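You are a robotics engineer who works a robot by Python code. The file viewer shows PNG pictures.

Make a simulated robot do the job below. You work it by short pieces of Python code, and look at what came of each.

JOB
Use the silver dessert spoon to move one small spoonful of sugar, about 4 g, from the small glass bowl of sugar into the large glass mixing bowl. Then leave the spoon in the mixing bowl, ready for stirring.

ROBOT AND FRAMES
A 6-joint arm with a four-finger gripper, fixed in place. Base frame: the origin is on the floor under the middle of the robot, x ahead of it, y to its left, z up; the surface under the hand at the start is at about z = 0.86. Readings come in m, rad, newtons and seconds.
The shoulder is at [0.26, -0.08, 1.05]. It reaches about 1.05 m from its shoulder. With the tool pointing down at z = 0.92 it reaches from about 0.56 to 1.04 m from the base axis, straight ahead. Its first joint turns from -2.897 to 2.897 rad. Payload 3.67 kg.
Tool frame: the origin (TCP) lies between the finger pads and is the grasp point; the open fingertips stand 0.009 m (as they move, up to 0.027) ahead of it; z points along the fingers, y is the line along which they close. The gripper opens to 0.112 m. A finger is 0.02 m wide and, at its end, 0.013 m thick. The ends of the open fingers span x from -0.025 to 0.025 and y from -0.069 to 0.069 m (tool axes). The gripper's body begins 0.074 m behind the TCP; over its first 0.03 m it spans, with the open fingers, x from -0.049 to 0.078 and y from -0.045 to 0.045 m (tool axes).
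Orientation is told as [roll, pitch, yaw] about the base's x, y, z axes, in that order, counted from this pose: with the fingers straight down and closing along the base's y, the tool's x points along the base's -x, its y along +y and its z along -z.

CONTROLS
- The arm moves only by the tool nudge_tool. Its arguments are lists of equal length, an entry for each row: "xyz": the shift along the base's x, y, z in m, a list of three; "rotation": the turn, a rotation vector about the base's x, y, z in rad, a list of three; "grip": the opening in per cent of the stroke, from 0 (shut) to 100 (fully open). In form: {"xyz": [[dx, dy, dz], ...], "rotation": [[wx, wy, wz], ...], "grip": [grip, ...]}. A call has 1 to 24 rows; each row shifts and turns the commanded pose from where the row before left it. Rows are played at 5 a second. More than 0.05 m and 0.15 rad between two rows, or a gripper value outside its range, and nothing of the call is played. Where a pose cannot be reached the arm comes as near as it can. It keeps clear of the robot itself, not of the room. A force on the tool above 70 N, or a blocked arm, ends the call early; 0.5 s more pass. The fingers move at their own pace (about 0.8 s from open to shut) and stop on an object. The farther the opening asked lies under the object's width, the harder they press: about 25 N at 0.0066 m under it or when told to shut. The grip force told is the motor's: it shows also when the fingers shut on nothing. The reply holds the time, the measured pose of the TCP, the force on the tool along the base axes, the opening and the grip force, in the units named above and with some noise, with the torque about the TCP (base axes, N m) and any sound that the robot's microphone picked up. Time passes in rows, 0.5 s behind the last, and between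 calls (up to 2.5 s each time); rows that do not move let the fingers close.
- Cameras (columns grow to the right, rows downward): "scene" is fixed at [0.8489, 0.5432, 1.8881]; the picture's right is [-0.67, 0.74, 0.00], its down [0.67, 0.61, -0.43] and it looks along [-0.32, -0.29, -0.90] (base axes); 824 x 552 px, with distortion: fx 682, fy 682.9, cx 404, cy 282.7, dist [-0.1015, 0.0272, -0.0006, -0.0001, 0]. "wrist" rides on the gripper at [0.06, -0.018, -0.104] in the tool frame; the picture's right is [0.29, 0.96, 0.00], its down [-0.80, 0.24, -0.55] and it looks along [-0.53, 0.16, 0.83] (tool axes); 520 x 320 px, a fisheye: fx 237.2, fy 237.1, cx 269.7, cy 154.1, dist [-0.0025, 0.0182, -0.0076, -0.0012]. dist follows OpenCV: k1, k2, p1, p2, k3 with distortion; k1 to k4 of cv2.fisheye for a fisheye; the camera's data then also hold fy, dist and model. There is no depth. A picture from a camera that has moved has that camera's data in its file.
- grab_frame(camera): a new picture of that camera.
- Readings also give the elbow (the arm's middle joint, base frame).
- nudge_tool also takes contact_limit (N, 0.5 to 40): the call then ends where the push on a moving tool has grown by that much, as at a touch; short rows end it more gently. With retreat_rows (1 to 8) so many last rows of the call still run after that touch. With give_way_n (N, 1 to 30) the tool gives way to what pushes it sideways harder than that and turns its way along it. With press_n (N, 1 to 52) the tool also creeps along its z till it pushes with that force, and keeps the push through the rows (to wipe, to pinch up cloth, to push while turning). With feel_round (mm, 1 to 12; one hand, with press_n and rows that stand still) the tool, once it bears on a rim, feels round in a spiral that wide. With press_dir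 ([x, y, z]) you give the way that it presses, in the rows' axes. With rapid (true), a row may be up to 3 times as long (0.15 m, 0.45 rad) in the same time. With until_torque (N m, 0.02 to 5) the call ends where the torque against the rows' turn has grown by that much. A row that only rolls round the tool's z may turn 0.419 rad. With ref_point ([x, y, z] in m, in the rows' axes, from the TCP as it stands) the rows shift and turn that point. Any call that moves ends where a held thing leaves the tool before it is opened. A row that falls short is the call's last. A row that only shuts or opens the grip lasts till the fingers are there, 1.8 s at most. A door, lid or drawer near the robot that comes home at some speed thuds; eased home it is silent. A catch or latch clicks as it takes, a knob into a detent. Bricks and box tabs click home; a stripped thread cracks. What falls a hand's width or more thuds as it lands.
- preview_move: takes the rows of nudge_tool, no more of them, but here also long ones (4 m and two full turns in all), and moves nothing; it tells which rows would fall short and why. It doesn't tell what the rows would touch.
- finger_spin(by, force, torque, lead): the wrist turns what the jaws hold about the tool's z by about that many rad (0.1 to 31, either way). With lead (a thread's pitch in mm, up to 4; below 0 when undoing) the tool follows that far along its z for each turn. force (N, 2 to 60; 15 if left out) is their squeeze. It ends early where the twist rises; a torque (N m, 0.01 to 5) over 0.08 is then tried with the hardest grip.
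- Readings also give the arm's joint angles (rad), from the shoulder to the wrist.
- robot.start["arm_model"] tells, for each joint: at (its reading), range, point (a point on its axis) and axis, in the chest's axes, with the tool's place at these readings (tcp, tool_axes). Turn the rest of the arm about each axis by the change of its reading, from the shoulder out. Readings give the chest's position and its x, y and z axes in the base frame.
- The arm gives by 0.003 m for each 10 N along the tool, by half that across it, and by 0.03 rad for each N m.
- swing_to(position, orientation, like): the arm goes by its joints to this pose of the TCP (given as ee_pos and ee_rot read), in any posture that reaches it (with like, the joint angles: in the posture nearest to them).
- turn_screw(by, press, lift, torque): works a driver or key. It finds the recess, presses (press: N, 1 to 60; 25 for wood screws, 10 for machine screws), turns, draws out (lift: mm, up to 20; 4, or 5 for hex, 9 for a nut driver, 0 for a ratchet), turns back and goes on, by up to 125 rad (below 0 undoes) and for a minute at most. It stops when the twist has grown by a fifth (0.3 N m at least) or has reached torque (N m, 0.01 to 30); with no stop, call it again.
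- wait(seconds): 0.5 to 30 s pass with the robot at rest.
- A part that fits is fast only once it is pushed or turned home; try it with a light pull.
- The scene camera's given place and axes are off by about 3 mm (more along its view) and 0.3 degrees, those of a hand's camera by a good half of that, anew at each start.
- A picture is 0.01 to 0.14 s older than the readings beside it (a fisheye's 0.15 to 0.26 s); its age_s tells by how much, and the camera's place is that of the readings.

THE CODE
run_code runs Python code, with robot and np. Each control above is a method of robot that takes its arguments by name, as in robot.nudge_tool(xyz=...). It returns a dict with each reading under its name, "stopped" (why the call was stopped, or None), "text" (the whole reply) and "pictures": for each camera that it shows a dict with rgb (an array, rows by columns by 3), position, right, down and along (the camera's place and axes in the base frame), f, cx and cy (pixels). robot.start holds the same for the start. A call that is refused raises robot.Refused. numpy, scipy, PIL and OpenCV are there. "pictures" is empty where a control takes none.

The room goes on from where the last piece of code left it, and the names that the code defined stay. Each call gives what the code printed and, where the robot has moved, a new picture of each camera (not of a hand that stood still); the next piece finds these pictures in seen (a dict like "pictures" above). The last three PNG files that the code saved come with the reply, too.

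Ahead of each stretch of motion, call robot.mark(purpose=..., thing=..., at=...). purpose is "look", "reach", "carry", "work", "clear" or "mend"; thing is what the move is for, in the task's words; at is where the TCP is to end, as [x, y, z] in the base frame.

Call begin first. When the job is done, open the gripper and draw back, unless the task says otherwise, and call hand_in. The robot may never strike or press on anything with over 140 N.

Request:
begin()

```text
The code runs in /workdir/runs/start0.
clock: 0.0
ee_pos: [0.5662, 0.1327, 1.2725]
ee_rot: [0.001, 0.003, 0.001]
force: [-0.9, 0.0, 0.5]
wrist_torque: [-0.01, -0.01, 0.02]
grip_width: 0.1122
grasp_force: 0.1
joint angles: [-0.796, -0.122, 0.0, 1.707, 0.0, 1.557, 0.796]
elbow: [0.2537, -0.0894, 1.4759]
chest position: [0.2622, -0.0002, 1.0481]
chest axes: [[1.0, -0.0002, -0.0012], [0.0002, 1.0, 0.0], [0.0012, 0.0, 1.0]]
at 0 s; pictures: scene, wrist
```

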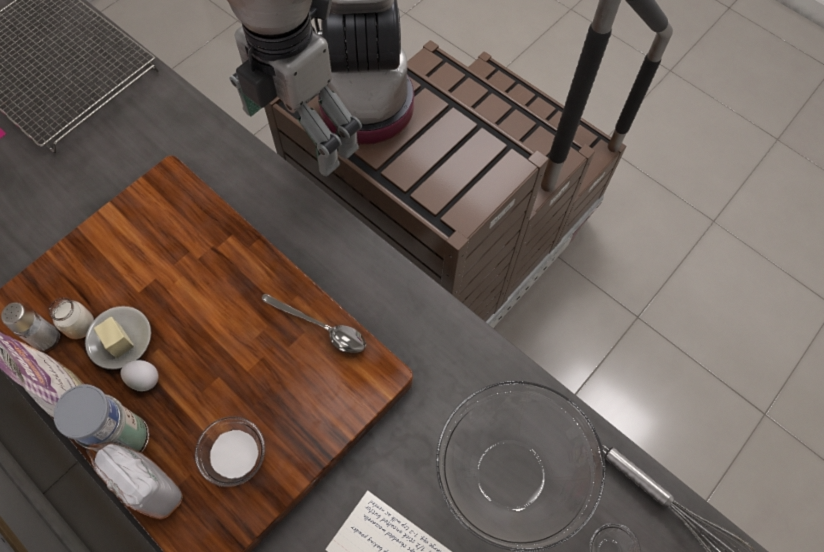

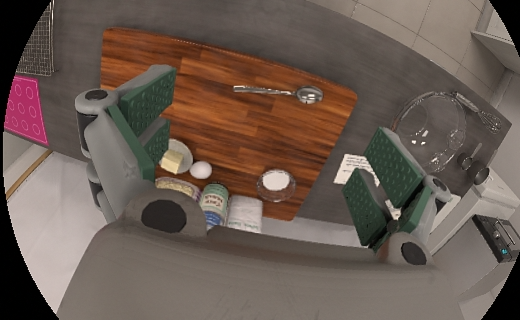

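```python
import pprint, cv2
from PIL import Image
s=robot.start
for k,v in s.items():
    if k!='pictures':
        print(k, v)
for k,v in s['pictures'].items():
    print(k, {a:(b if a!='rgb' else b.shape) for a,b in v.items()})
def crop(img,x0,y0,x1,y1,sc,name):
    im=Image.fromarray(np.asarray(img).astype(np.uint8)[y0:y1,x0:x1]).resize(((x1-x0)*sc,(y1-y0)*sc),Image.BICUBIC); im.save(name)
sc0=s['pictures']['scene']; wr0=s['pictures']['wrist']
crop(sc0['rgb'],240,270,400,380,7,'a.png')
crop(sc0['rgb'],170,390,300,510,7,'b.png')
crop(wr0['rgb'],200,50,520,250,4,'c.png')
print([m for m in dir(robot) if not m.startswith('_')])
```

```text
stopped None
text clock: 0.0
ee_pos: [0.5662, 0.1327, 1.2725]
ee_rot: [0.001, 0.003, 0.001]
force: [-0.9, 0.0, 0.5]
wrist_torque: [-0.01, -0.01, 0.02]
grip_width: 0.1122
grasp_force: 0.1
joint angles: [-0.796, -0.122, 0.0, 1.707, 0.0, 1.557, 0.796]
elbow: [0.2537, -0.0894, 1.4759]
chest position: [0.2622, -0.0002, 1.0481]
chest axes: [[1.0, -0.0002, -0.0012], [0.0002, 1.0, 0.0], [0.0012, 0.0, 1.0]]
clock 0.0
ee_pos [0.5662, 0.1327, 1.2725]
ee_rot [0.001, 0.003, 0.001]
force [-0.9, 0.0, 0.5]
wrist_torque [-0.01, -0.01, 0.02]
grip_width 0.1122
grasp_force 0.1
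joint angles [-0.796, -0.122, 0.0, 1.707, 0.0, 1.557, 0.796]
elbow [0.2537, -0.0894, 1.4759]
chest position [0.2622, -0.0002, 1.0481]
chest axes [[1.0, -0.0002, -0.0012], [0.0002, 1.0, 0.0], [0.0012, 0.0, 1.0]]
arm_model {'at': [-0.79517, -0.12252, 0.0, 1.70676, 0.0007, 1.55666, 0.79535], 'range': [[-2.86234, 2.86234], [-1.46608, 2.05949], [0.0, 0.0], [0.03491, 2.56563], [-2.86234, 2.86234], [-2.00713, 2.00713], [-3.00197, 3.00197]], 'point': [[-0.0011, -0.08, -0.1489], [-0.0013, -0.08, 0.0011], [-0.0123, -0.0911, 0.1273], [-0.0103, -0.0887, 0.4268], [0.0743, -0.0024, 0.4653], [0.3025, 0.1319, 0.4621], [0.3026, 0.132, 0.3921]], 'axis': [[0.0012, 0.0, -1.0], [-0.714, 0.7001, -0.0009], [0.0, 0.0, 0.0], [-0.714, 0.7001, -0.0009], [0.7001, 0.714, -0.0126], [-0.714, 0.7001, -0.0001], [0.0012, 0.0011, -1.0]], 'slides': [False, False, False, False, False, False, False], 'tcp': [0.3028, 0.1321, 0.2256], 'tool_axes': [[-1.0, 0.0002, -0.0012], [0.0002, 1.0, 0.0011], [0.0012, 0.0011, -1.0]]}
scene {'position': array([0.8489, 0.5432, 1.8881]), 'right': array([-0.6705,  0.7419,  0.    ]), 'down': array([ 0.6711,  0.6066, -0.4262]), 'along': array([-0.3162, -0.2858, -0.9046]), 'f': 682.0, 'cx': 404.0, 'cy': 282.7, 'fy': 682.9, 'dist': array([-1.015e-01,  2.720e-02, -6.000e-04, -1.000e-04,  0.000e+00]), 'model': 'radial', 'age_s': 0.028, 'rgb': (552, 824, 3)}
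wrist {'position': array([0.5052, 0.1137, 1.3766]), 'right': array([-0.2876,  0.9577,  0.0022]), 'down': array([0.7983, 0.2385, 0.553 ]), 'along': array([ 0.5291,  0.1609, -0.8332]), 'f': 237.2, 'cx': 269.7, 'cy': 154.1, 'fy': 237.1, 'dist': array([-0.0025,  0.0182, -0.0076, -0.0012]), 'model': 'fisheye', 'age_s': 0.221, 'rgb': (320, 520, 3)}
['Refused', 'start']
at 0 s; pictures: a.png, b.png, c.png
```

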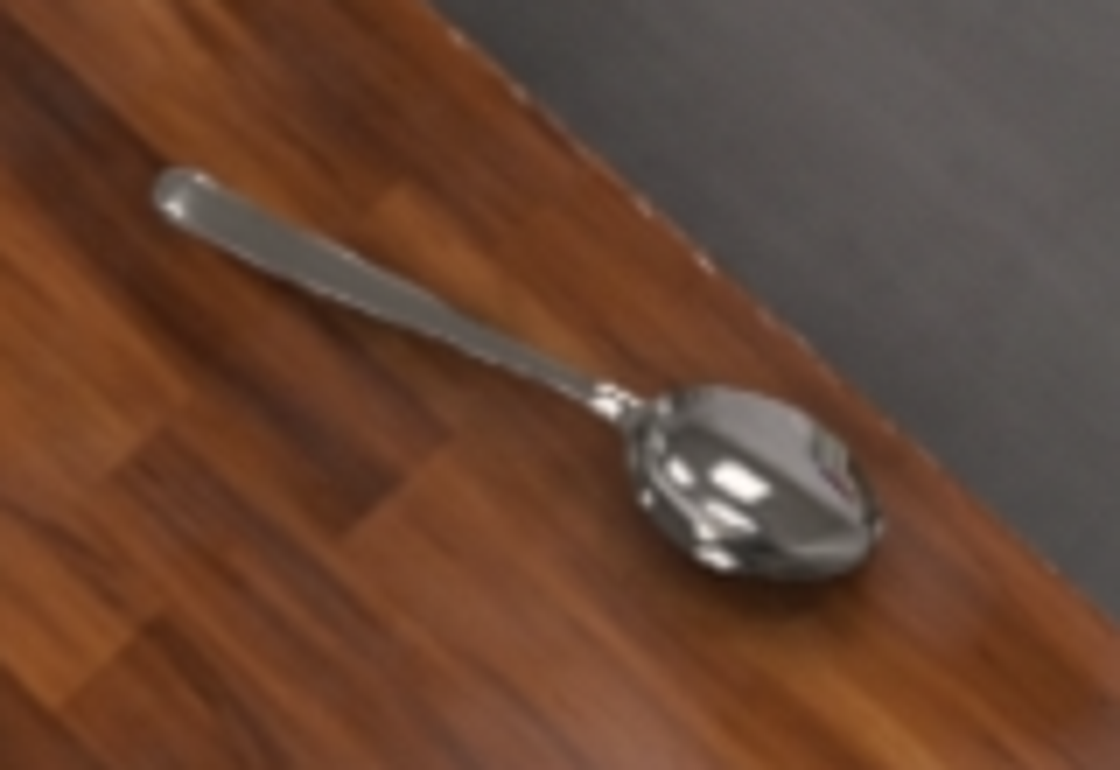

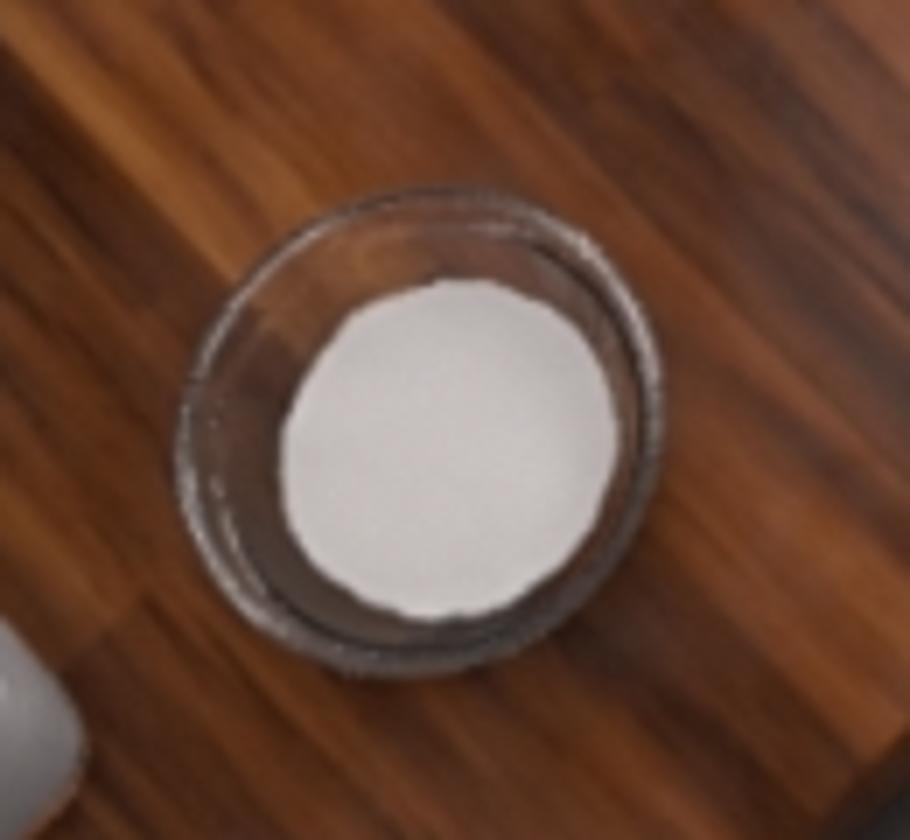

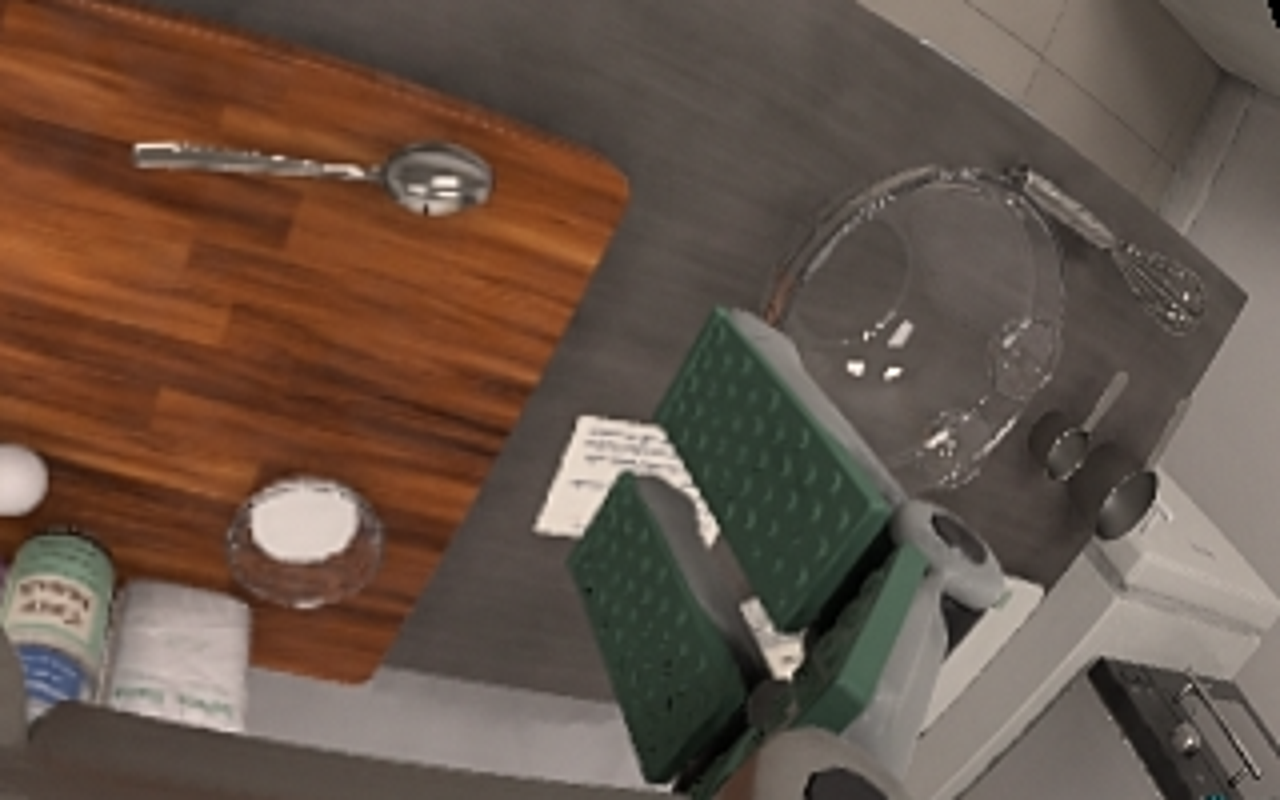

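```python
from scipy.spatial.transform import Rotation as Rot
from scipy.optimize import least_squares
def Kof(c): return np.array([[c['f'],0,c['cx']],[0,c.get('fy',c['f']),c['cy']],[0,0,1.]])
def Rof(c):
    M=np.array([c['right'],c['down'],c['along']],float).T
    u,_,vt=np.linalg.svd(M); return u@vt
def ray(c,uv):
    p=np.array(uv,float).reshape(-1,1,2)
    if c.get('model')=='fisheye':
        x=(p[:,0,0]-c['cx'])/c['f']; y=(p[:,0,1]-c['cy'])/c['fy']; td=np.hypot(x,y); t=td.copy(); k=c['dist']
        for i in range(30): t=td/(1+k[0]*t**2+k[1]*t**4+k[2]*t**6+k[3]*t**8)
        d=np.c_[x/np.maximum(td,1e-9)*np.sin(t),y/np.maximum(td,1e-9)*np.sin(t),np.cos(t)]
    else:
        q=cv2.undistortPointsIter(p,Kof(c),np.array(c['dist'],float),None,None,(3,50,1e-9))[:,0]
        d=np.c_[q,np.ones(len(q))]
    d=d@Rof(c).T; d/=np.linalg.norm(d,axis=1)[:,None]
    return d if np.ndim(uv)>1 else d[0]
def proj(c,P):
    P=np.array(P,float); one=P.ndim==1
    Q=(P.reshape(-1,3)-c['position'])@Rof(c)
    if c.get('model')=='fisheye':
        r=np.hypot(Q[:,0],Q[:,1]); t=np.arctan2(r,Q[:,2]); k=c['dist']; td=t*(1+k[0]*t**2+k[1]*t**4+k[2]*t**6+k[3]*t**8)
        uv=np.c_[c['cx']+c['f']*td*Q[:,0]/np.maximum(r,1e-9),c['cy']+c['fy']*td*Q[:,1]/np.maximum(r,1e-9)]
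    else:
        uv=cv2.projectPoints(Q,np.zeros(3),np.zeros(3),Kof(c),np.array(c['dist'],float))[0][:,0]
    return uv[0] if one else uv
def onz(c,uv,z):
    d=ray(c,uv); o=np.array(c['position'])
    return o+d*((z-o[2])/d[...,2])[...,None] if d.ndim>1 else o+d*(z-o[2])/d[2]
def tri(*obs):
    A=np.zeros((3,3));b=np.zeros(3);L=[]
    for c,uv in obs:
        d=ray(c,uv);o=np.array(c['position']);M=np.eye(3)-np.outer(d,d);A+=M;b+=M@o;L.append((M,o))
    P=np.linalg.solve(A,b)
    return P.round(4),[round(float(np.linalg.norm(M@(P-o))),4) for M,o in L]
def un(x0,y0,sc,p): return (np.array(p,float)+0.5)/sc-0.5+[x0,y0]
np.set_printoptions(precision=4,suppress=True)
A=lambda p:un(240,270,7,p); B=lambda p:un(170,390,7,p); C=lambda p:un(200,50,4,p)
print('handle end',tri((sc0,A((155,188))),(wr0,C((134,155)))))
print('tip',tri((sc0,A((872,548))),(wr0,C((494,181)))))
print('neck',tri((sc0,A((637,415))),(wr0,C((382,175)))))
print('sugar c',tri((sc0,B((450,449))),(wr0,C((305,520)))))
print('rim c',tri((sc0,B((420,431))),(wr0,C((305,542)))))
print('board corner',tri((sc0,(412,376)),(wr0,C((622,172)))))
print('paper corner',tri((sc0,(367,491)),(wr0,C((580,416)))))
print('egg',tri((sc0,(139.5,375.5)),(wr0,(201.5,170))))
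frames=[robot.grab_frame(camera='scene') for i in range(8)]
print(frames[0].keys())
scA=np.mean([f['pictures']['scene']['rgb'].astype(float) for f in frames],0)
frames=[robot.grab_frame(camera='wrist') for i in range(8)]
wrA=np.mean([f['pictures']['wrist']['rgb'].astype(float) for f in frames],0)
print(frames[-1]['text'])
crop(scA,420,365,650,552,5,'a.png')
crop(wrA,225,70,335,120,10,'b.png')
crop(wrA,245,155,310,215,14,'c.png')
```

```text
handle end (array([0.6724, 0.0827, 0.9025]), [0.0028, 0.0028])
tip (array([0.6277, 0.2653, 0.9141]), [0.0025, 0.0025])
neck (array([0.6413, 0.2075, 0.9189]), [0.0021, 0.0021])
sugar c (array([0.8701, 0.2384, 0.9149]), [0.0024, 0.0024])
rim c (array([0.8711, 0.238 , 0.9353]), [0.0027, 0.0027])
board corner (array([0.6051, 0.3428, 0.8865]), [0.0027, 0.0027])
paper corner (array([0.7754, 0.406 , 0.8599]), [0.0019, 0.0019])
egg (array([0.889 , 0.0507, 0.9229]), [0.0027, 0.0027])
dict_keys(['stopped', 'text', 'taken', 'pictures'])
taken
at 0 s; pictures: a.png, b.png, c.png
```

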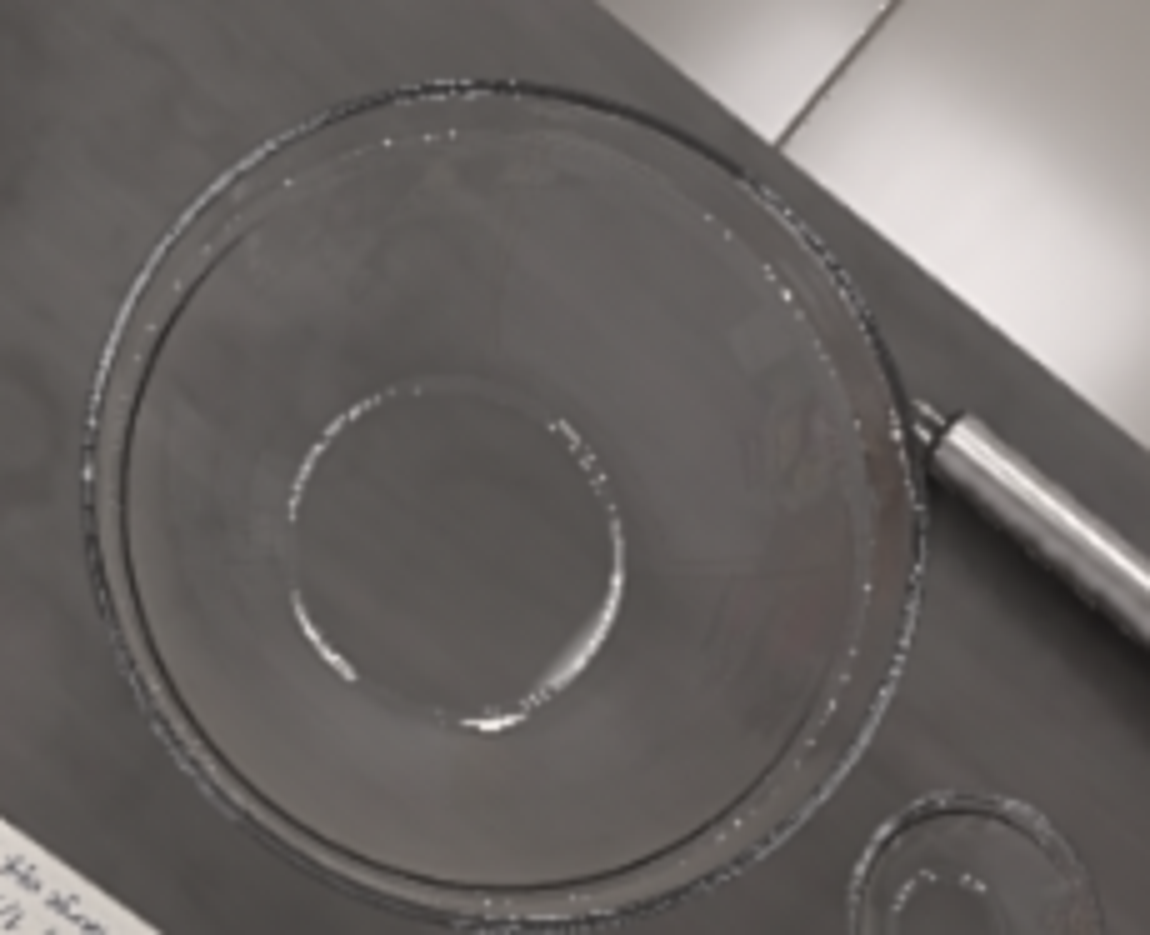

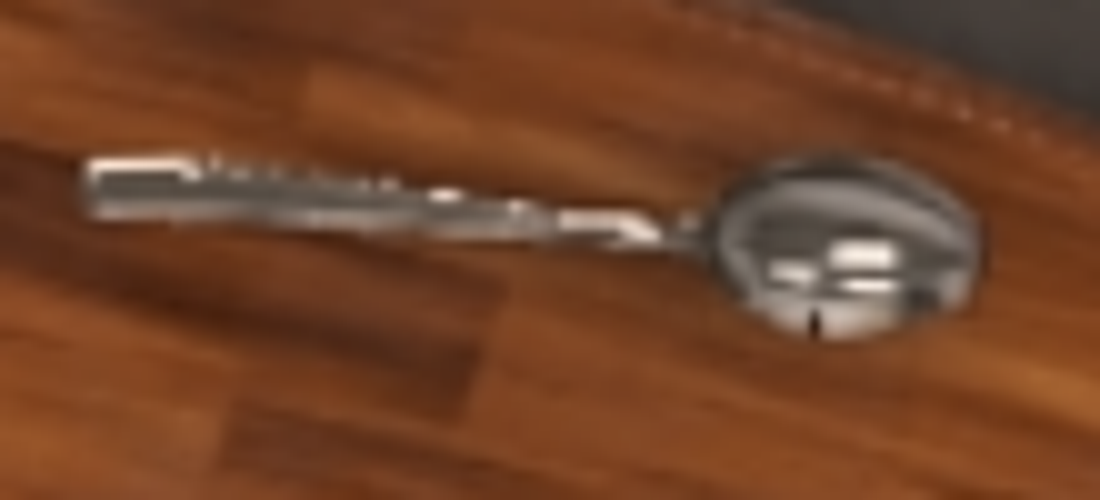

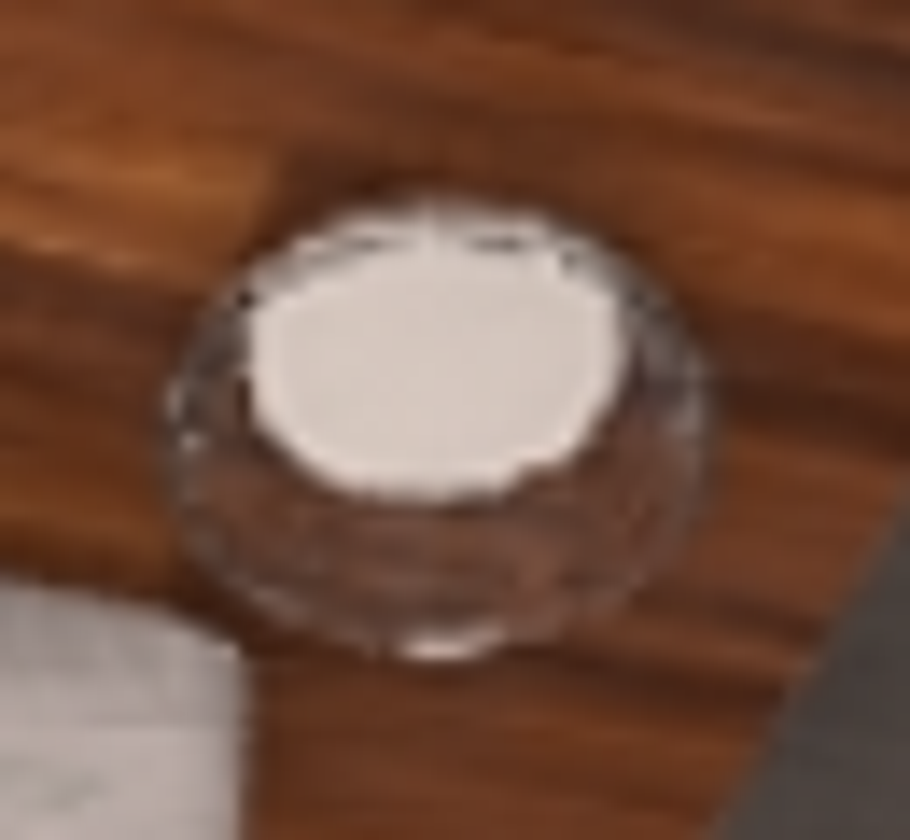

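```python
def ortho(c,img,z,x0,x1,y0,y1,res=0.001):
    xs=np.arange(x0,x1,res); ys=np.arange(y0,y1,res)
    X,Y=np.meshgrid(xs,ys,indexing='ij')   # rows = x, cols = y
    uv=proj(c,np.c_[X.ravel(),Y.ravel(),np.full(X.size,z)]).reshape(len(xs),len(ys),2).astype(np.float32)
    return cv2.remap(np.asarray(img,np.float32),uv[...,0],uv[...,1],cv2.INTER_CUBIC).clip(0,255)
o1=ortho(sc0,scA,0.895,0.55,1.05,-0.2,0.4); o2=ortho(wr0,wrA,0.895,0.55,1.05,-0.2,0.4)
Image.fromarray(np.hstack([o1,o2]).astype(np.uint8)).save('a.png')
def hp(o):
    g=np.log(o.mean(2)+5); return (cv2.GaussianBlur(g,(0,0),1.5)-cv2.GaussianBlur(g,(0,0),12)).astype(np.float32)
def matches(o1,o2,cs,h=25,s=14):
    g1,g2=hp(o1),hp(o2); out=[]
    for r,c in cs:
        T=g1[r-h:r+h+1,c-h:c+h+1]; S=g2[r-h-s:r+h+s+1,c-h-s:c+h+s+1]
        m=cv2.matchTemplate(S,T,cv2.TM_CCOEFF_NORMED); i,j=np.unravel_index(m.argmax(),m.shape)
        if 0<i<2*s and 0<j<2*s:
            di=0.5*(m[i-1,j]-m[i+1,j])/(m[i-1,j]-2*m[i,j]+m[i+1,j]); dj=0.5*(m[i,j-1]-m[i,j+1])/(m[i,j-1]-2*m[i,j]+m[i,j+1])
            out.append((r,c,i-s+di,j-s+dj,m.max()))
    return np.array(out)
M0=matches(o1,o2,[(r,c) for r in range(90,330,40) for c in range(100,520,40)])
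print(M0[M0[:,4]>0.8])
```

```text
[[ 90.     180.       1.0933   6.3228   0.9962]
 [ 90.     220.       0.9686   6.5332   0.992 ]
 [ 90.     260.       0.8572   6.2842   0.9653]
 [ 90.     300.       1.3475   7.5623   0.8065]
 [ 90.     500.       0.3466  13.0585   0.8743]
 [130.     180.       1.073    6.5671   0.9803]
 [130.     220.       0.9818   5.8713   0.9963]
 [130.     260.       1.3378   6.2446   0.8983]
 [130.     300.       2.1299   7.5491   0.8121]
 [130.     500.       0.3842  13.0182   0.8803]
 [170.     180.       1.2854   7.5937   0.968 ]
 [170.     220.       1.1566   5.9418   0.9901]
 [170.     260.       0.9556   5.9968   0.9865]
 [170.     300.       0.8469   5.9234   0.9911]
 [170.     340.       0.8585   6.1145   0.9658]
 [170.     380.       0.7365   6.3638   0.9452]
 [170.     420.       0.6543   7.1203   0.9081]
 [210.     180.       1.3052   6.4847   0.968 ]
 [210.     220.       1.2114   5.9889   0.9896]
 [210.     260.       1.1291   6.036    0.991 ]
 [210.     300.       1.0021   6.0595   0.9879]
 [210.     340.       0.9558   6.2998   0.9859]
 [210.     380.       0.8302   6.5846   0.9538]
 [210.     420.       1.1081   6.9602   0.9559]
 [210.     460.       0.8296   8.0085   0.868 ]
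 [210.     500.       0.6477  -0.7635   0.8808]
 [250.     220.       1.4692   4.5856   0.9745]
 [250.     260.       1.2492   5.9154   0.9847]
 [250.     300.       1.1241   5.9492   0.9749]
 [250.     340.       1.0683   6.1129   0.987 ]
 [250.     380.       1.2499   5.9827   0.9304]
 [250.     500.       0.8816   6.941    0.893 ]
 [290.     180.      13.1935  11.5054   0.8963]
 [290.     220.       3.7308   6.4297   0.8528]
 [290.     260.       2.2086  10.1559   0.8952]
 [290.     300.       1.2998   5.788    0.9729]
 [290.     340.       1.1886   6.1067   0.9692]
 [290.     500.       0.8251  11.614    0.9511]]
at 0 s; pictures: a.png
```

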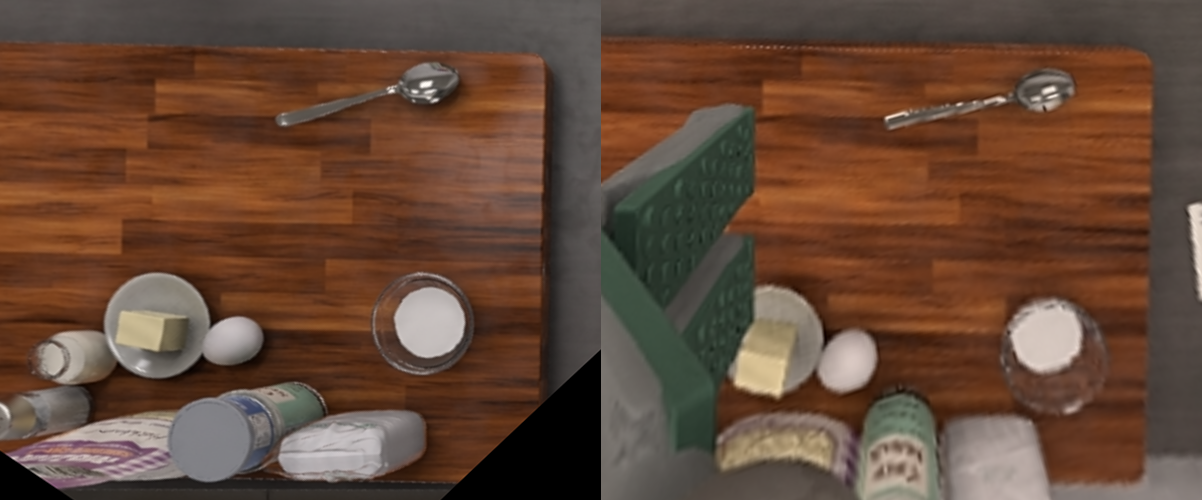

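```python
sc1=dict(sc0); sc1['position']=sc0['position']+np.array([0.001,0.006,0])
ZB=0.895
pe=tri((sc1,A((153,187))),(wr0,un(225,70,10,(82,186))));pt=tri((sc1,A((872,548))),(wr0,un(225,70,10,(988,262))))
print(pe,pt)
E=pe[0].copy(); u=pt[0]-pe[0]; u[2]=0; L=np.linalg.norm(u); u/=L; v=np.array([-u[1],u[0],0]); print(L,np.degrees(np.arctan2(u[1],u[0])))
def ortho2(c,img,O,a,b,ar,br,res):
    s=np.arange(ar[0],ar[1],res); t=np.arange(br[0],br[1],res)
    S,T=np.meshgrid(s,t)
    P=O+S.reshape(-1,1)*a+T.reshape(-1,1)*b
    uv=proj(c,P).reshape(len(t),len(s),2).astype(np.float32)
    return cv2.remap(np.asarray(img,np.float32),uv[...,0],uv[...,1],cv2.INTER_CUBIC).clip(0,255).astype(np.uint8)
O=np.array([E[0],E[1],ZB])
ims=[]
for c,im in ((sc1,scA),(wr0,wrA)):
    o=ortho2(c,im,O,u,v,(-0.02,0.22),(-0.035,0.035),0.0002).copy()
    for k in range(0,1200,50): cv2.line(o,(k,170),(k,180),(0,255,255),1)
    ims.append(o)
    print((c['position']-O)@u,(c['position']-O)@v,c['position'][2]-ZB)
Image.fromarray(np.vstack(ims)).save('a.png')
def fitcircle(obs,x0):
    def res(p):
        return np.concatenate([np.linalg.norm(onz(c,np.array(uv),p[2])[:,:2]-p[:2],axis=1)-p[3] for c,uv in obs])
    r=least_squares(res,x0); return r.x,np.abs(r.fun).max()
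W=lambda p:un(245,155,14,p); D=lambda p:un(420,365,5,p)
rimS=B([(176,455),(205,340),(300,228),(430,184),(560,218),(640,310),(665,410),(630,545),(530,640),(390,680),(270,635),(200,550)])
rimW=W([(160,420),(200,315),(300,232),(430,197),(580,235),(680,330),(718,430),(680,550),(570,635),(440,662),(300,630),(195,540)])
print('small rim',fitcircle([(sc1,rimS),(wr0,rimW)],[0.87,0.24,0.935,0.048]))
sugS=B([(281,460),(300,385),(352,315),(455,279),(560,312),(605,375),(619,435),(595,510),(550,578),(440,618),(360,597),(300,545)])
sugW=W([(248,350),(256,410),(320,475),(430,498),(520,480),(585,440),(625,360)])
print('sugar',fitcircle([(sc1,sugS),(wr0,sugW)],[0.87,0.24,0.915,0.034]))
bigS=D([(83,480),(120,320),(230,170),(470,80),(690,135),(850,285),(926,520),(890,720),(760,865),(540,932),(300,875),(140,710)])
bigW=C([(762,310),(790,250),(850,195),(950,167),(1030,195),(1066,270),(1055,370),(1010,440),(945,490)])
print('big rim',fitcircle([(sc1,bigS),(wr0,bigW)],[0.6,0.53,0.96,0.11]))
botS=D([(292,510),(325,440),(400,388),(560,425),(620,550),(590,660),(490,725),(350,678),(297,600)])
for z in (0.86,0.865,0.87):
    P=onz(sc1,botS,z)[:,:2]; r=least_squares(lambda p:np.linalg.norm(P-p[:2],axis=1)-p[2],[0.6,0.5,0.05]); print(z,r.x)
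for z in (0.94,0.96,0.98):
    P=onz(sc1,bigS,z)[:,:2]; r=least_squares(lambda p:np.linalg.norm(P-p[:2],axis=1)-p[2],[0.6,0.5,0.05]); print(z,r.x)
```

```text
(array([0.6733, 0.0829, 0.8951]), [0.0008, 0.0008]) (array([0.6291, 0.269 , 0.9099]), [0.0007, 0.0007])
0.19127689353395513 103.36058274097574
0.41287114476261044 -0.2795722944470922 0.9930999999999999
0.06881071600874533 0.1564331658004907 0.48160000000000003
small rim (array([0.8728, 0.2411, 0.9354, 0.0505]), np.float64(0.0048536457632132116))
sugar (array([0.8724, 0.2407, 0.9118, 0.0347]), np.float64(0.0008513524823488272))
big rim (array([0.6175, 0.5519, 0.956 , 0.1195]), np.float64(0.012487868243934316))
0.86 [0.6179 0.5532 0.05  ]
0.865 [0.619  0.5531 0.0498]
0.87 [0.6201 0.5531 0.0495]
0.94 [0.6139 0.5534 0.1173]
0.96 [0.6189 0.5533 0.1149]
0.98 [0.6239 0.5532 0.1124]
at 0 s; pictures: a.png
```

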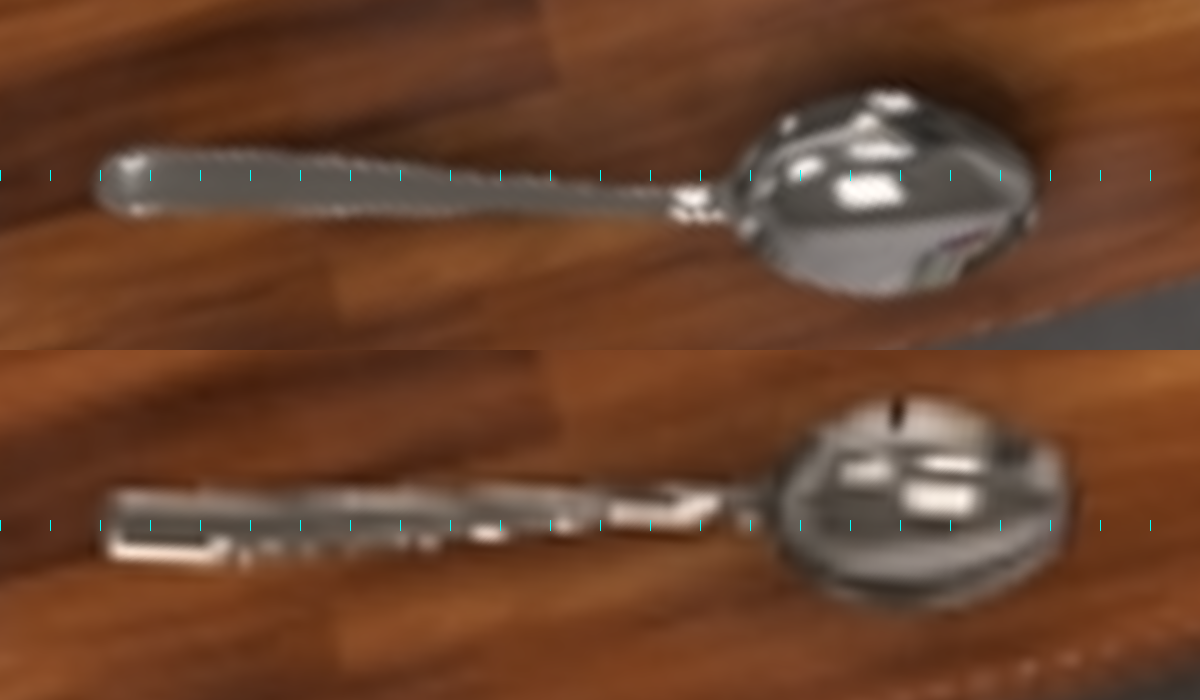

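```python
R0=np.diag([-1.,1,-1])
def Rhand(yaw,pitch=0,roll=0):  # degrees; pitch>0: spoon tip down
    return Rot.from_euler('xyz',[roll,pitch,yaw],degrees=True)
last=robot.start
def pose(r=None):
    r=r or last
    return np.array(r['ee_pos'],float),Rot.from_euler('xyz',r['ee_rot'])
def rows(ps,p0=None,r0=None):
    if p0 is None: p0,r0=pose()
    xyz=[];rot=[]
    for p,r in ps:
        xyz.append((np.array(p)-p0).tolist()); rot.append((r*r0.inv()).as_rotvec().tolist()); p0,r0=np.array(p),r
    return xyz,rot
tipH=np.array([0.141,0,-0.013])
def attip(P,yaw,pitch,roll=0):
    r=Rhand(yaw,pitch,roll); return (np.array(P)-r.apply(tipH),r)
G=E+0.05*u
for yaw in (60,80):
    d=np.array([np.cos(np.radians(yaw)),np.sin(np.radians(yaw)),0]); S=np.array([0.8725,0.241,0.90])
    ps=[((G[0],G[1],1.0),Rhand(103.4)),((G[0],G[1],0.922),Rhand(103.4)),((G[0],G[1],1.0),Rhand(103.4)),attip(S-0.02*d,yaw,55),attip(S+0.03*d+[0,0,0.01],yaw,25),attip(S+0.03*d+[0,0,0.08],yaw,0),attip((0.61,0.57,1.0),110,0),attip((0.619,0.553,0.90),110,75),attip((0.61,0.585,0.87),110,35)]
    x,r=rows(ps)
    print(robot.preview_move(xyz=x,rotation=r,grip=[30]*len(x))['text'])
```

```text
would fall short: row 4, 8, 9 (row 4: joint 5 at its end (1 is at the shoulder); short by 0.014 m and 0.087 rad; another posture of the arm reaches the last pose)
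would fall short: row 8, 9 (row 8: joint 5 at its end (1 is at the shoulder); short by 0.043 m and 0.559 rad; another posture of the arm reaches the last pose)
at 0 s; pictures: scene, wrist
```

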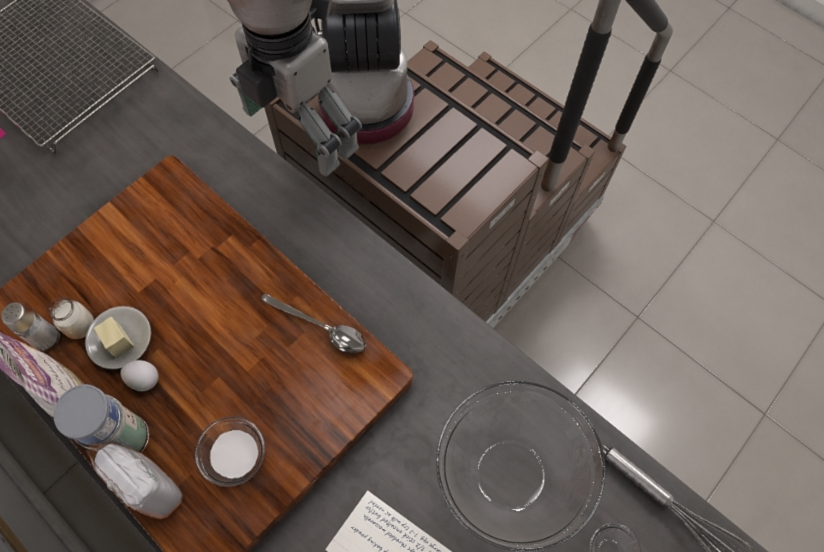

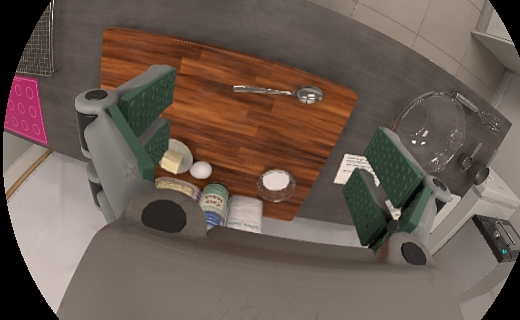

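```python
am=robot.start['arm_model']; CP=np.array(robot.start['chest position']); CA=np.array(robot.start['chest axes']).T
at=np.array(am['at']); rg=np.array(am['range']); pts=np.array(am['point']); axs=np.array(am['axis'])
J=[0,1,3,4,5,6]
def fk(q,all=False):
    Rm=np.eye(3);t=np.zeros(3);P=[]
    for i in J:
        Ri=Rot.from_rotvec(axs[i]/np.linalg.norm(axs[i])*(q[i]-at[i])).as_matrix()
        P.append(CP+CA@(Rm@pts[i]+t))
        t=t+Rm@(pts[i]-Ri@pts[i]); Rm=Rm@Ri
    p=CP+CA@(Rm@np.array(am['tcp'])+t); T=CA@Rm@np.array(am['tool_axes']).T
    r=Rot.from_matrix(T@R0)
    return (p,r,np.array(P)) if all else (p,r)
def ik(p,r,q0):
    def f(x):
        q=np.zeros(7);q[J]=x;a,b=fk(q);return np.r_[a-p,0.3*(b*r.inv()).as_rotvec()]
    s=least_squares(f,np.array(q0)[J],max_nfev=60);q=np.zeros(7);q[J]=s.x;return q,np.abs(s.fun).max()
q0=np.array(robot.start['joint angles']); print(fk(q0)[0],fk(q0)[1].as_rotvec())
qg,e=ik(np.array([G[0],G[1],0.922]),Rhand(103.4),q0);print(qg,e)
for yaw in (70,80,90,100,110,120):
    d=np.array([np.cos(np.radians(yaw)),np.sin(np.radians(yaw)),0])
    for pit in (50,60):
        q,e=ik(*attip(S-0.02*d,yaw,pit),qg); print('scoop',yaw,pit,q.round(2),round(e,4))
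for yaw in (110,125,140,155,170,185):
    for pit in (35,60,75):
        q,e=ik(*attip((0.619,0.553,0.89),yaw,pit),qg); print('pour',yaw,pit,q.round(2),round(e,4),fk(q,True)[2][4])
# neighbours
crop(scA,20,340,290,552,4,'a.png')
print('can base/top', onz(sc1,(128,432),0.895), [onz(sc1,(82,411),z) for z in (1.0,1.03,1.06)])
print('bag top', [onz(sc1,np.array([(97,452),(112,444),(158,480),(137,510)]),z) for z in (0.98,1.02)], onz(sc1,np.array([(182,495),(163,519)]),0.895))
```

```text
[0.5652 0.132  1.2731] [-0.0002  0.0003 -0.0002]
[-0.6389  0.36    0.      2.1252 -0.0001  0.6565 -1.166 ] 2.381128627604312e-11
scoop 70 50 [-0.64  0.99  0.    0.98 -0.47  1.92 -0.57] 0.0
scoop 70 60 [-0.66  1.15  0.    0.72 -0.58  2.16 -0.65] 0.0
scoop 80 50 [-0.65  0.95  0.    1.07 -0.56  1.8  -0.68] 0.0
scoop 80 60 [-0.68  1.08  0.    0.88 -0.67  2.   -0.73] 0.0
scoop 90 50 [-0.66  0.91  0.    1.16 -0.66  1.67 -0.77] 0.0
scoop 90 60 [-0.7   1.01  0.    1.03 -0.76  1.84 -0.79] 0.0
scoop 100 50 [-0.66  0.88  0.    1.24 -0.74  1.54 -0.86] 0.0
scoop 100 60 [-0.71  0.95  0.    1.17 -0.85  1.69 -0.84] 0.0
scoop 110 50 [-0.66  0.84  0.    1.33 -0.83  1.41 -0.93] 0.0
scoop 110 60 [-0.71  0.89  0.    1.29 -0.94  1.54 -0.87] 0.0
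scoop 120 50 [-0.66  0.8   0.    1.41 -0.92  1.27 -0.99] 0.0
scoop 120 60 [-0.71  0.83  0.    1.41 -1.05  1.38 -0.89] 0.0
pour 110 35 [-1.17  0.96  0.    1.01 -0.4   1.64 -0.68] 0.0 [0.6095 0.5789 1.1753]
pour 110 60 [-1.26  1.37  0.    0.31 -0.76  2.21 -0.9 ] 0.0142 [0.5578 0.672  1.1374]
pour 110 75 [-1.3   1.43  0.    0.34 -0.99  2.29 -1.  ] 0.0438 [0.5166 0.6927 1.0923]
pour 125 35 [-1.17  0.94  0.    1.07 -0.51  1.5  -0.88] 0.0 [0.6031 0.5755 1.1753]
pour 125 60 [-1.28  1.23  0.    0.62 -0.82  1.96 -0.95] 0.0 [0.5354 0.6722 1.1369]
pour 125 75 [-1.32  1.43  0.    0.35 -1.1   2.14 -1.12] 0.0144 [0.4914 0.7014 1.0909]
pour 140 35 [-1.17  0.91  0.    1.13 -0.6   1.35 -1.06] 0.0 [0.5978 0.5707 1.1753]
pour 140 60 [-1.3   1.05  0.    0.99 -0.91  1.66 -0.95] 0.0 [0.5074 0.6465 1.1369]
pour 140 75 [-1.35  1.19  0.    0.85 -1.1   1.86 -0.97] 0.0 [0.4623 0.6844 1.0908]
pour 155 35 [-1.17  0.89  0.    1.19 -0.67  1.18 -1.24] 0.0 [0.5939 0.5646 1.1753]
pour 155 60 [-1.3   0.93  0.    1.25 -1.05  1.4  -0.96] 0.0 [0.487  0.6144 1.1369]
pour 155 75 [-1.37  1.01  0.    1.23 -1.22  1.58 -0.87] 0.0 [0.4336 0.6393 1.0908]
pour 170 35 [-1.16  0.87  0.    1.24 -0.72  1.01 -1.42] 0.0 [0.5918 0.5577 1.1753]
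pour 170 60 [-1.29  0.83  0.    1.46 -1.22  1.16 -0.95] 0.0 [0.4756 0.5782 1.1369]
pour 170 75 [-1.36  0.87  0.    1.52 -1.42  1.35 -0.78] 0.0 [0.4176 0.5884 1.0908]
pour 185 35 [-1.16  0.85  0.    1.27 -0.74  0.85 -1.61] 0.0 [0.5915 0.5505 1.1753]
pour 185 60 [-1.25  0.75  0.    1.63 -1.45  0.93 -0.92] 0.0 [0.474  0.5402 1.1369]
pour 185 75 [-1.31  0.77  0.    1.74 -1.69  1.16 -0.66] 0.0 [0.4153 0.5351 1.0908]
can base/top [0.9602 0.0953 0.895 ] [array([0.9743, 0.0739, 1.    ]), array([0.9701, 0.0899, 1.03  ]), array([0.9659, 0.106 , 1.06  ])]
bag top [array([[0.9976, 0.1242, 0.98  ],
       [0.9764, 0.1308, 0.98  ],
       [0.9638, 0.2143, 0.98  ],
       [1.0081, 0.2236, 0.98  ]]), array([[0.9911, 0.1429, 1.02  ],
       [0.9709, 0.1493, 1.02  ],
       [0.9588, 0.229 , 1.02  ],
       [1.0011, 0.2379, 1.02  ]])] [[0.9642 0.2248 0.895 ]
 [1.005  0.2301 0.895 ]]
at 0 s; pictures: a.png
```

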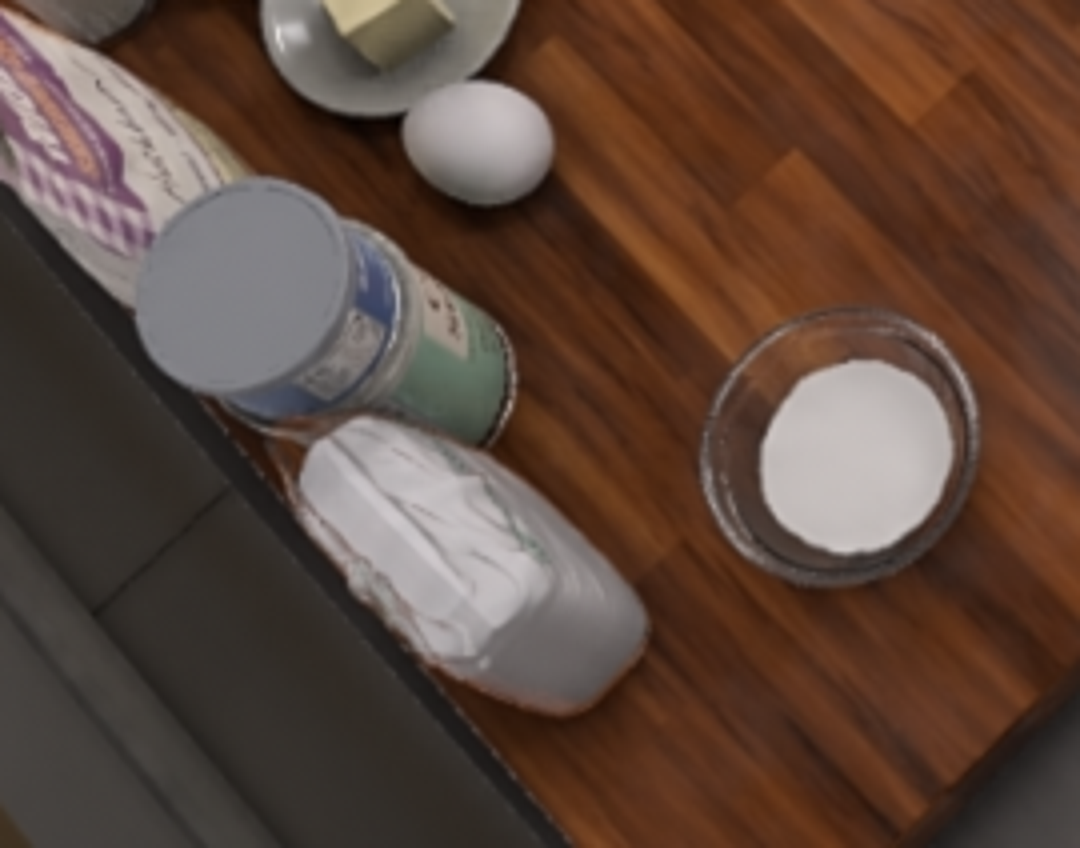

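```python
from scipy.spatial.transform import Slerp
def ease(n): 
    t=np.arange(1,n+1)/n; return t*t*(3-2*t)
def line(p1,r1,n,p0=None,r0=None,e=None):
    if p0 is None: p0,r0=pose()
    sl=Slerp([0,1],Rot.concatenate([r0,r1]))
    return [(p0+(np.array(p1)-p0)*t,sl(min(t,1))) for t in (ease(n) if e is None else e)]
log=[]
def go(ps,grip,**kw):
    global last
    x,r=rows(ps)
    g=list(map(float,grip)) if np.ndim(grip) else [float(grip)]*len(x)
    last=robot.nudge_tool(xyz=x,rotation=r,grip=g,**kw); log.append(last); print(last['text']); return last
def avg(cam,n=6):
    fs=[robot.grab_frame(camera=cam)['pictures'][cam] for i in range(n)]
    c=dict(fs[-1]); c['rgb']=np.mean([f['rgb'].astype(float) for f in fs],0)
    for k in ('position','right','down','along'): c[k]=np.mean([f[k] for f in fs],0)
    return c
robot.mark(purpose='reach',thing='silver dessert spoon',at=[float(G[0]),float(G[1]),0.923])
go(line((G[0],G[1],0.985),Rhand(103.4),20),100-65*ease(20))
w1=avg('wrist'); s1=avg('scene')
crop(w1['rgb'],0,0,520,320,2,'a.png')
```

```text
clock: 5.2
ee_pos: [0.6601, 0.1303, 0.9853]
ee_rot: [0.0, -0.005, 1.8]
force: [0.4, -0.1, -0.4]
wrist_torque: [-0.05, -0.03, -0.01]
grip_width: 0.0399
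grasp_force: 0.0
joint angles: [-0.637, 0.248, 0.0, 2.072, 0.005, 0.819, -1.164]
elbow: [0.3751, 0.0049, 1.4525]
joints allow a turn about the tool's z of: [4.189, -1.745]
chest position: [0.2624, -0.0, 1.0481]
chest axes: [[1.0, 0.0, -0.0014], [0.0, 1.0, -0.0002], [0.0014, 0.0002, 1.0]]
at 5 s; pictures: scene, wrist, a.png
```

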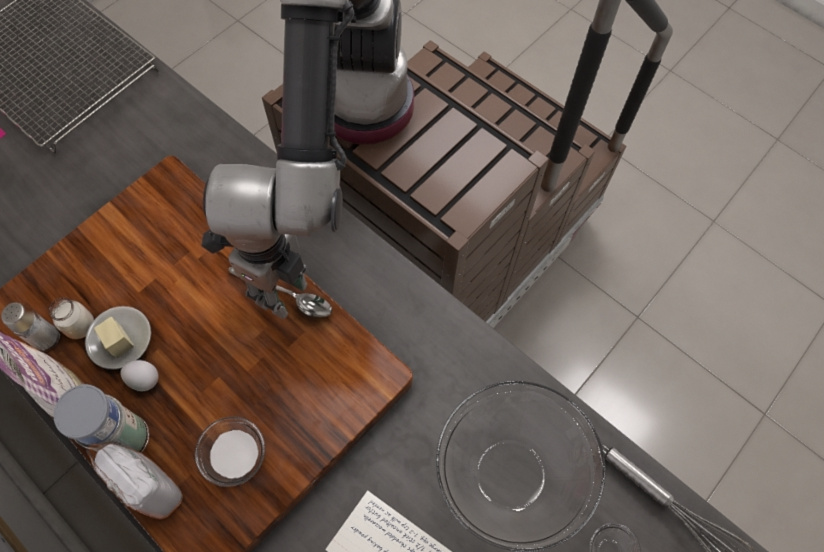

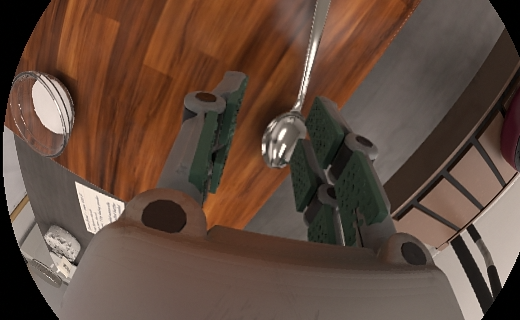

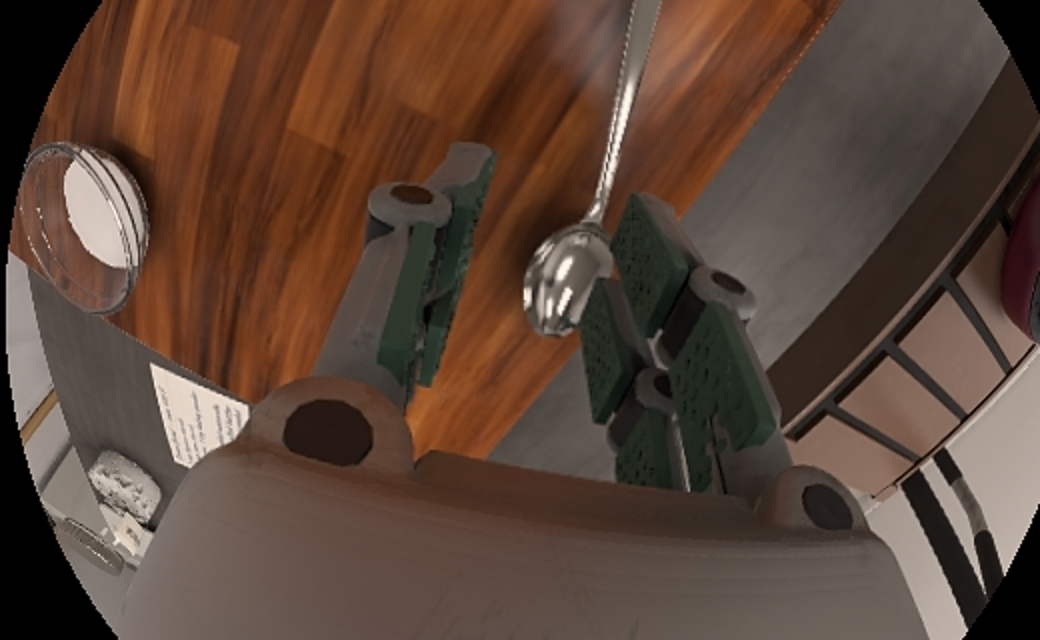

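```python
s1b=avg('scene'); w1b=avg('wrist')
print('still?',np.abs(s1b['rgb']-s1['rgb']).mean(2)[280:330,280:340].max(), np.abs(w1b['rgb']-w1['rgb']).mean(2).max())
df=np.abs(s1b['rgb']-scA).mean(2); Image.fromarray((df*5).clip(0,255).astype(np.uint8)).save('a.png')
crop(s1b['rgb'],200,230,350,335,7,'b.png')
oa=ortho(wr0,wrA,0.895,0.55,0.95,-0.05,0.35); ob=ortho(w1,w1['rgb'],0.895,0.55,0.95,-0.05,0.35); oc=ortho(sc1,s1b['rgb'],0.895,0.55,0.95,-0.05,0.35)
Image.fromarray(np.hstack([oa,ob,oc]).astype(np.uint8)).save('c.png')
M1=matches(oa,ob,[(r,c) for r in range(130,330,30) for c in range(140,300,30)],h=20,s=10)
print(M1[M1[:,4]>0.85])
print({k:w1[k] for k in ('position','right','down','along')})
```

```text
still? 1.3333333333333333 5.055555555555571
[[190.     200.      -2.2203   2.9382   0.9531]
 [190.     230.      -1.903    3.1987   0.8902]
 [190.     260.      -2.1085   4.4237   0.9719]
 [190.     290.      -1.5758   4.5374   0.9515]
 [220.     200.      -1.9159   3.0531   0.9778]
 [220.     230.      -1.7784   3.2494   0.9351]
 [220.     260.      -1.7583   4.4219   0.9709]
 [220.     290.      -1.603    4.6978   0.9641]
 [250.     200.      -1.3461   2.5074   0.9433]
 [250.     230.      -1.1598   4.3103   0.98  ]
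 [250.     260.      -1.1      4.5036   0.9789]
 [250.     290.      -1.0354   5.0972   0.9614]
 [280.     230.      -1.0493   2.8983   0.9472]
 [280.     290.      -0.1766   8.8713   0.9227]]
{'position': array([0.6901, 0.0758, 1.0897]), 'right': array([-0.8682, -0.4962, -0.0022]), 'down': array([-0.4128,  0.7197,  0.5583]), 'along': array([-0.2755,  0.4856, -0.8297])}
at 5 s; pictures: a.png, b.png, c.png
```

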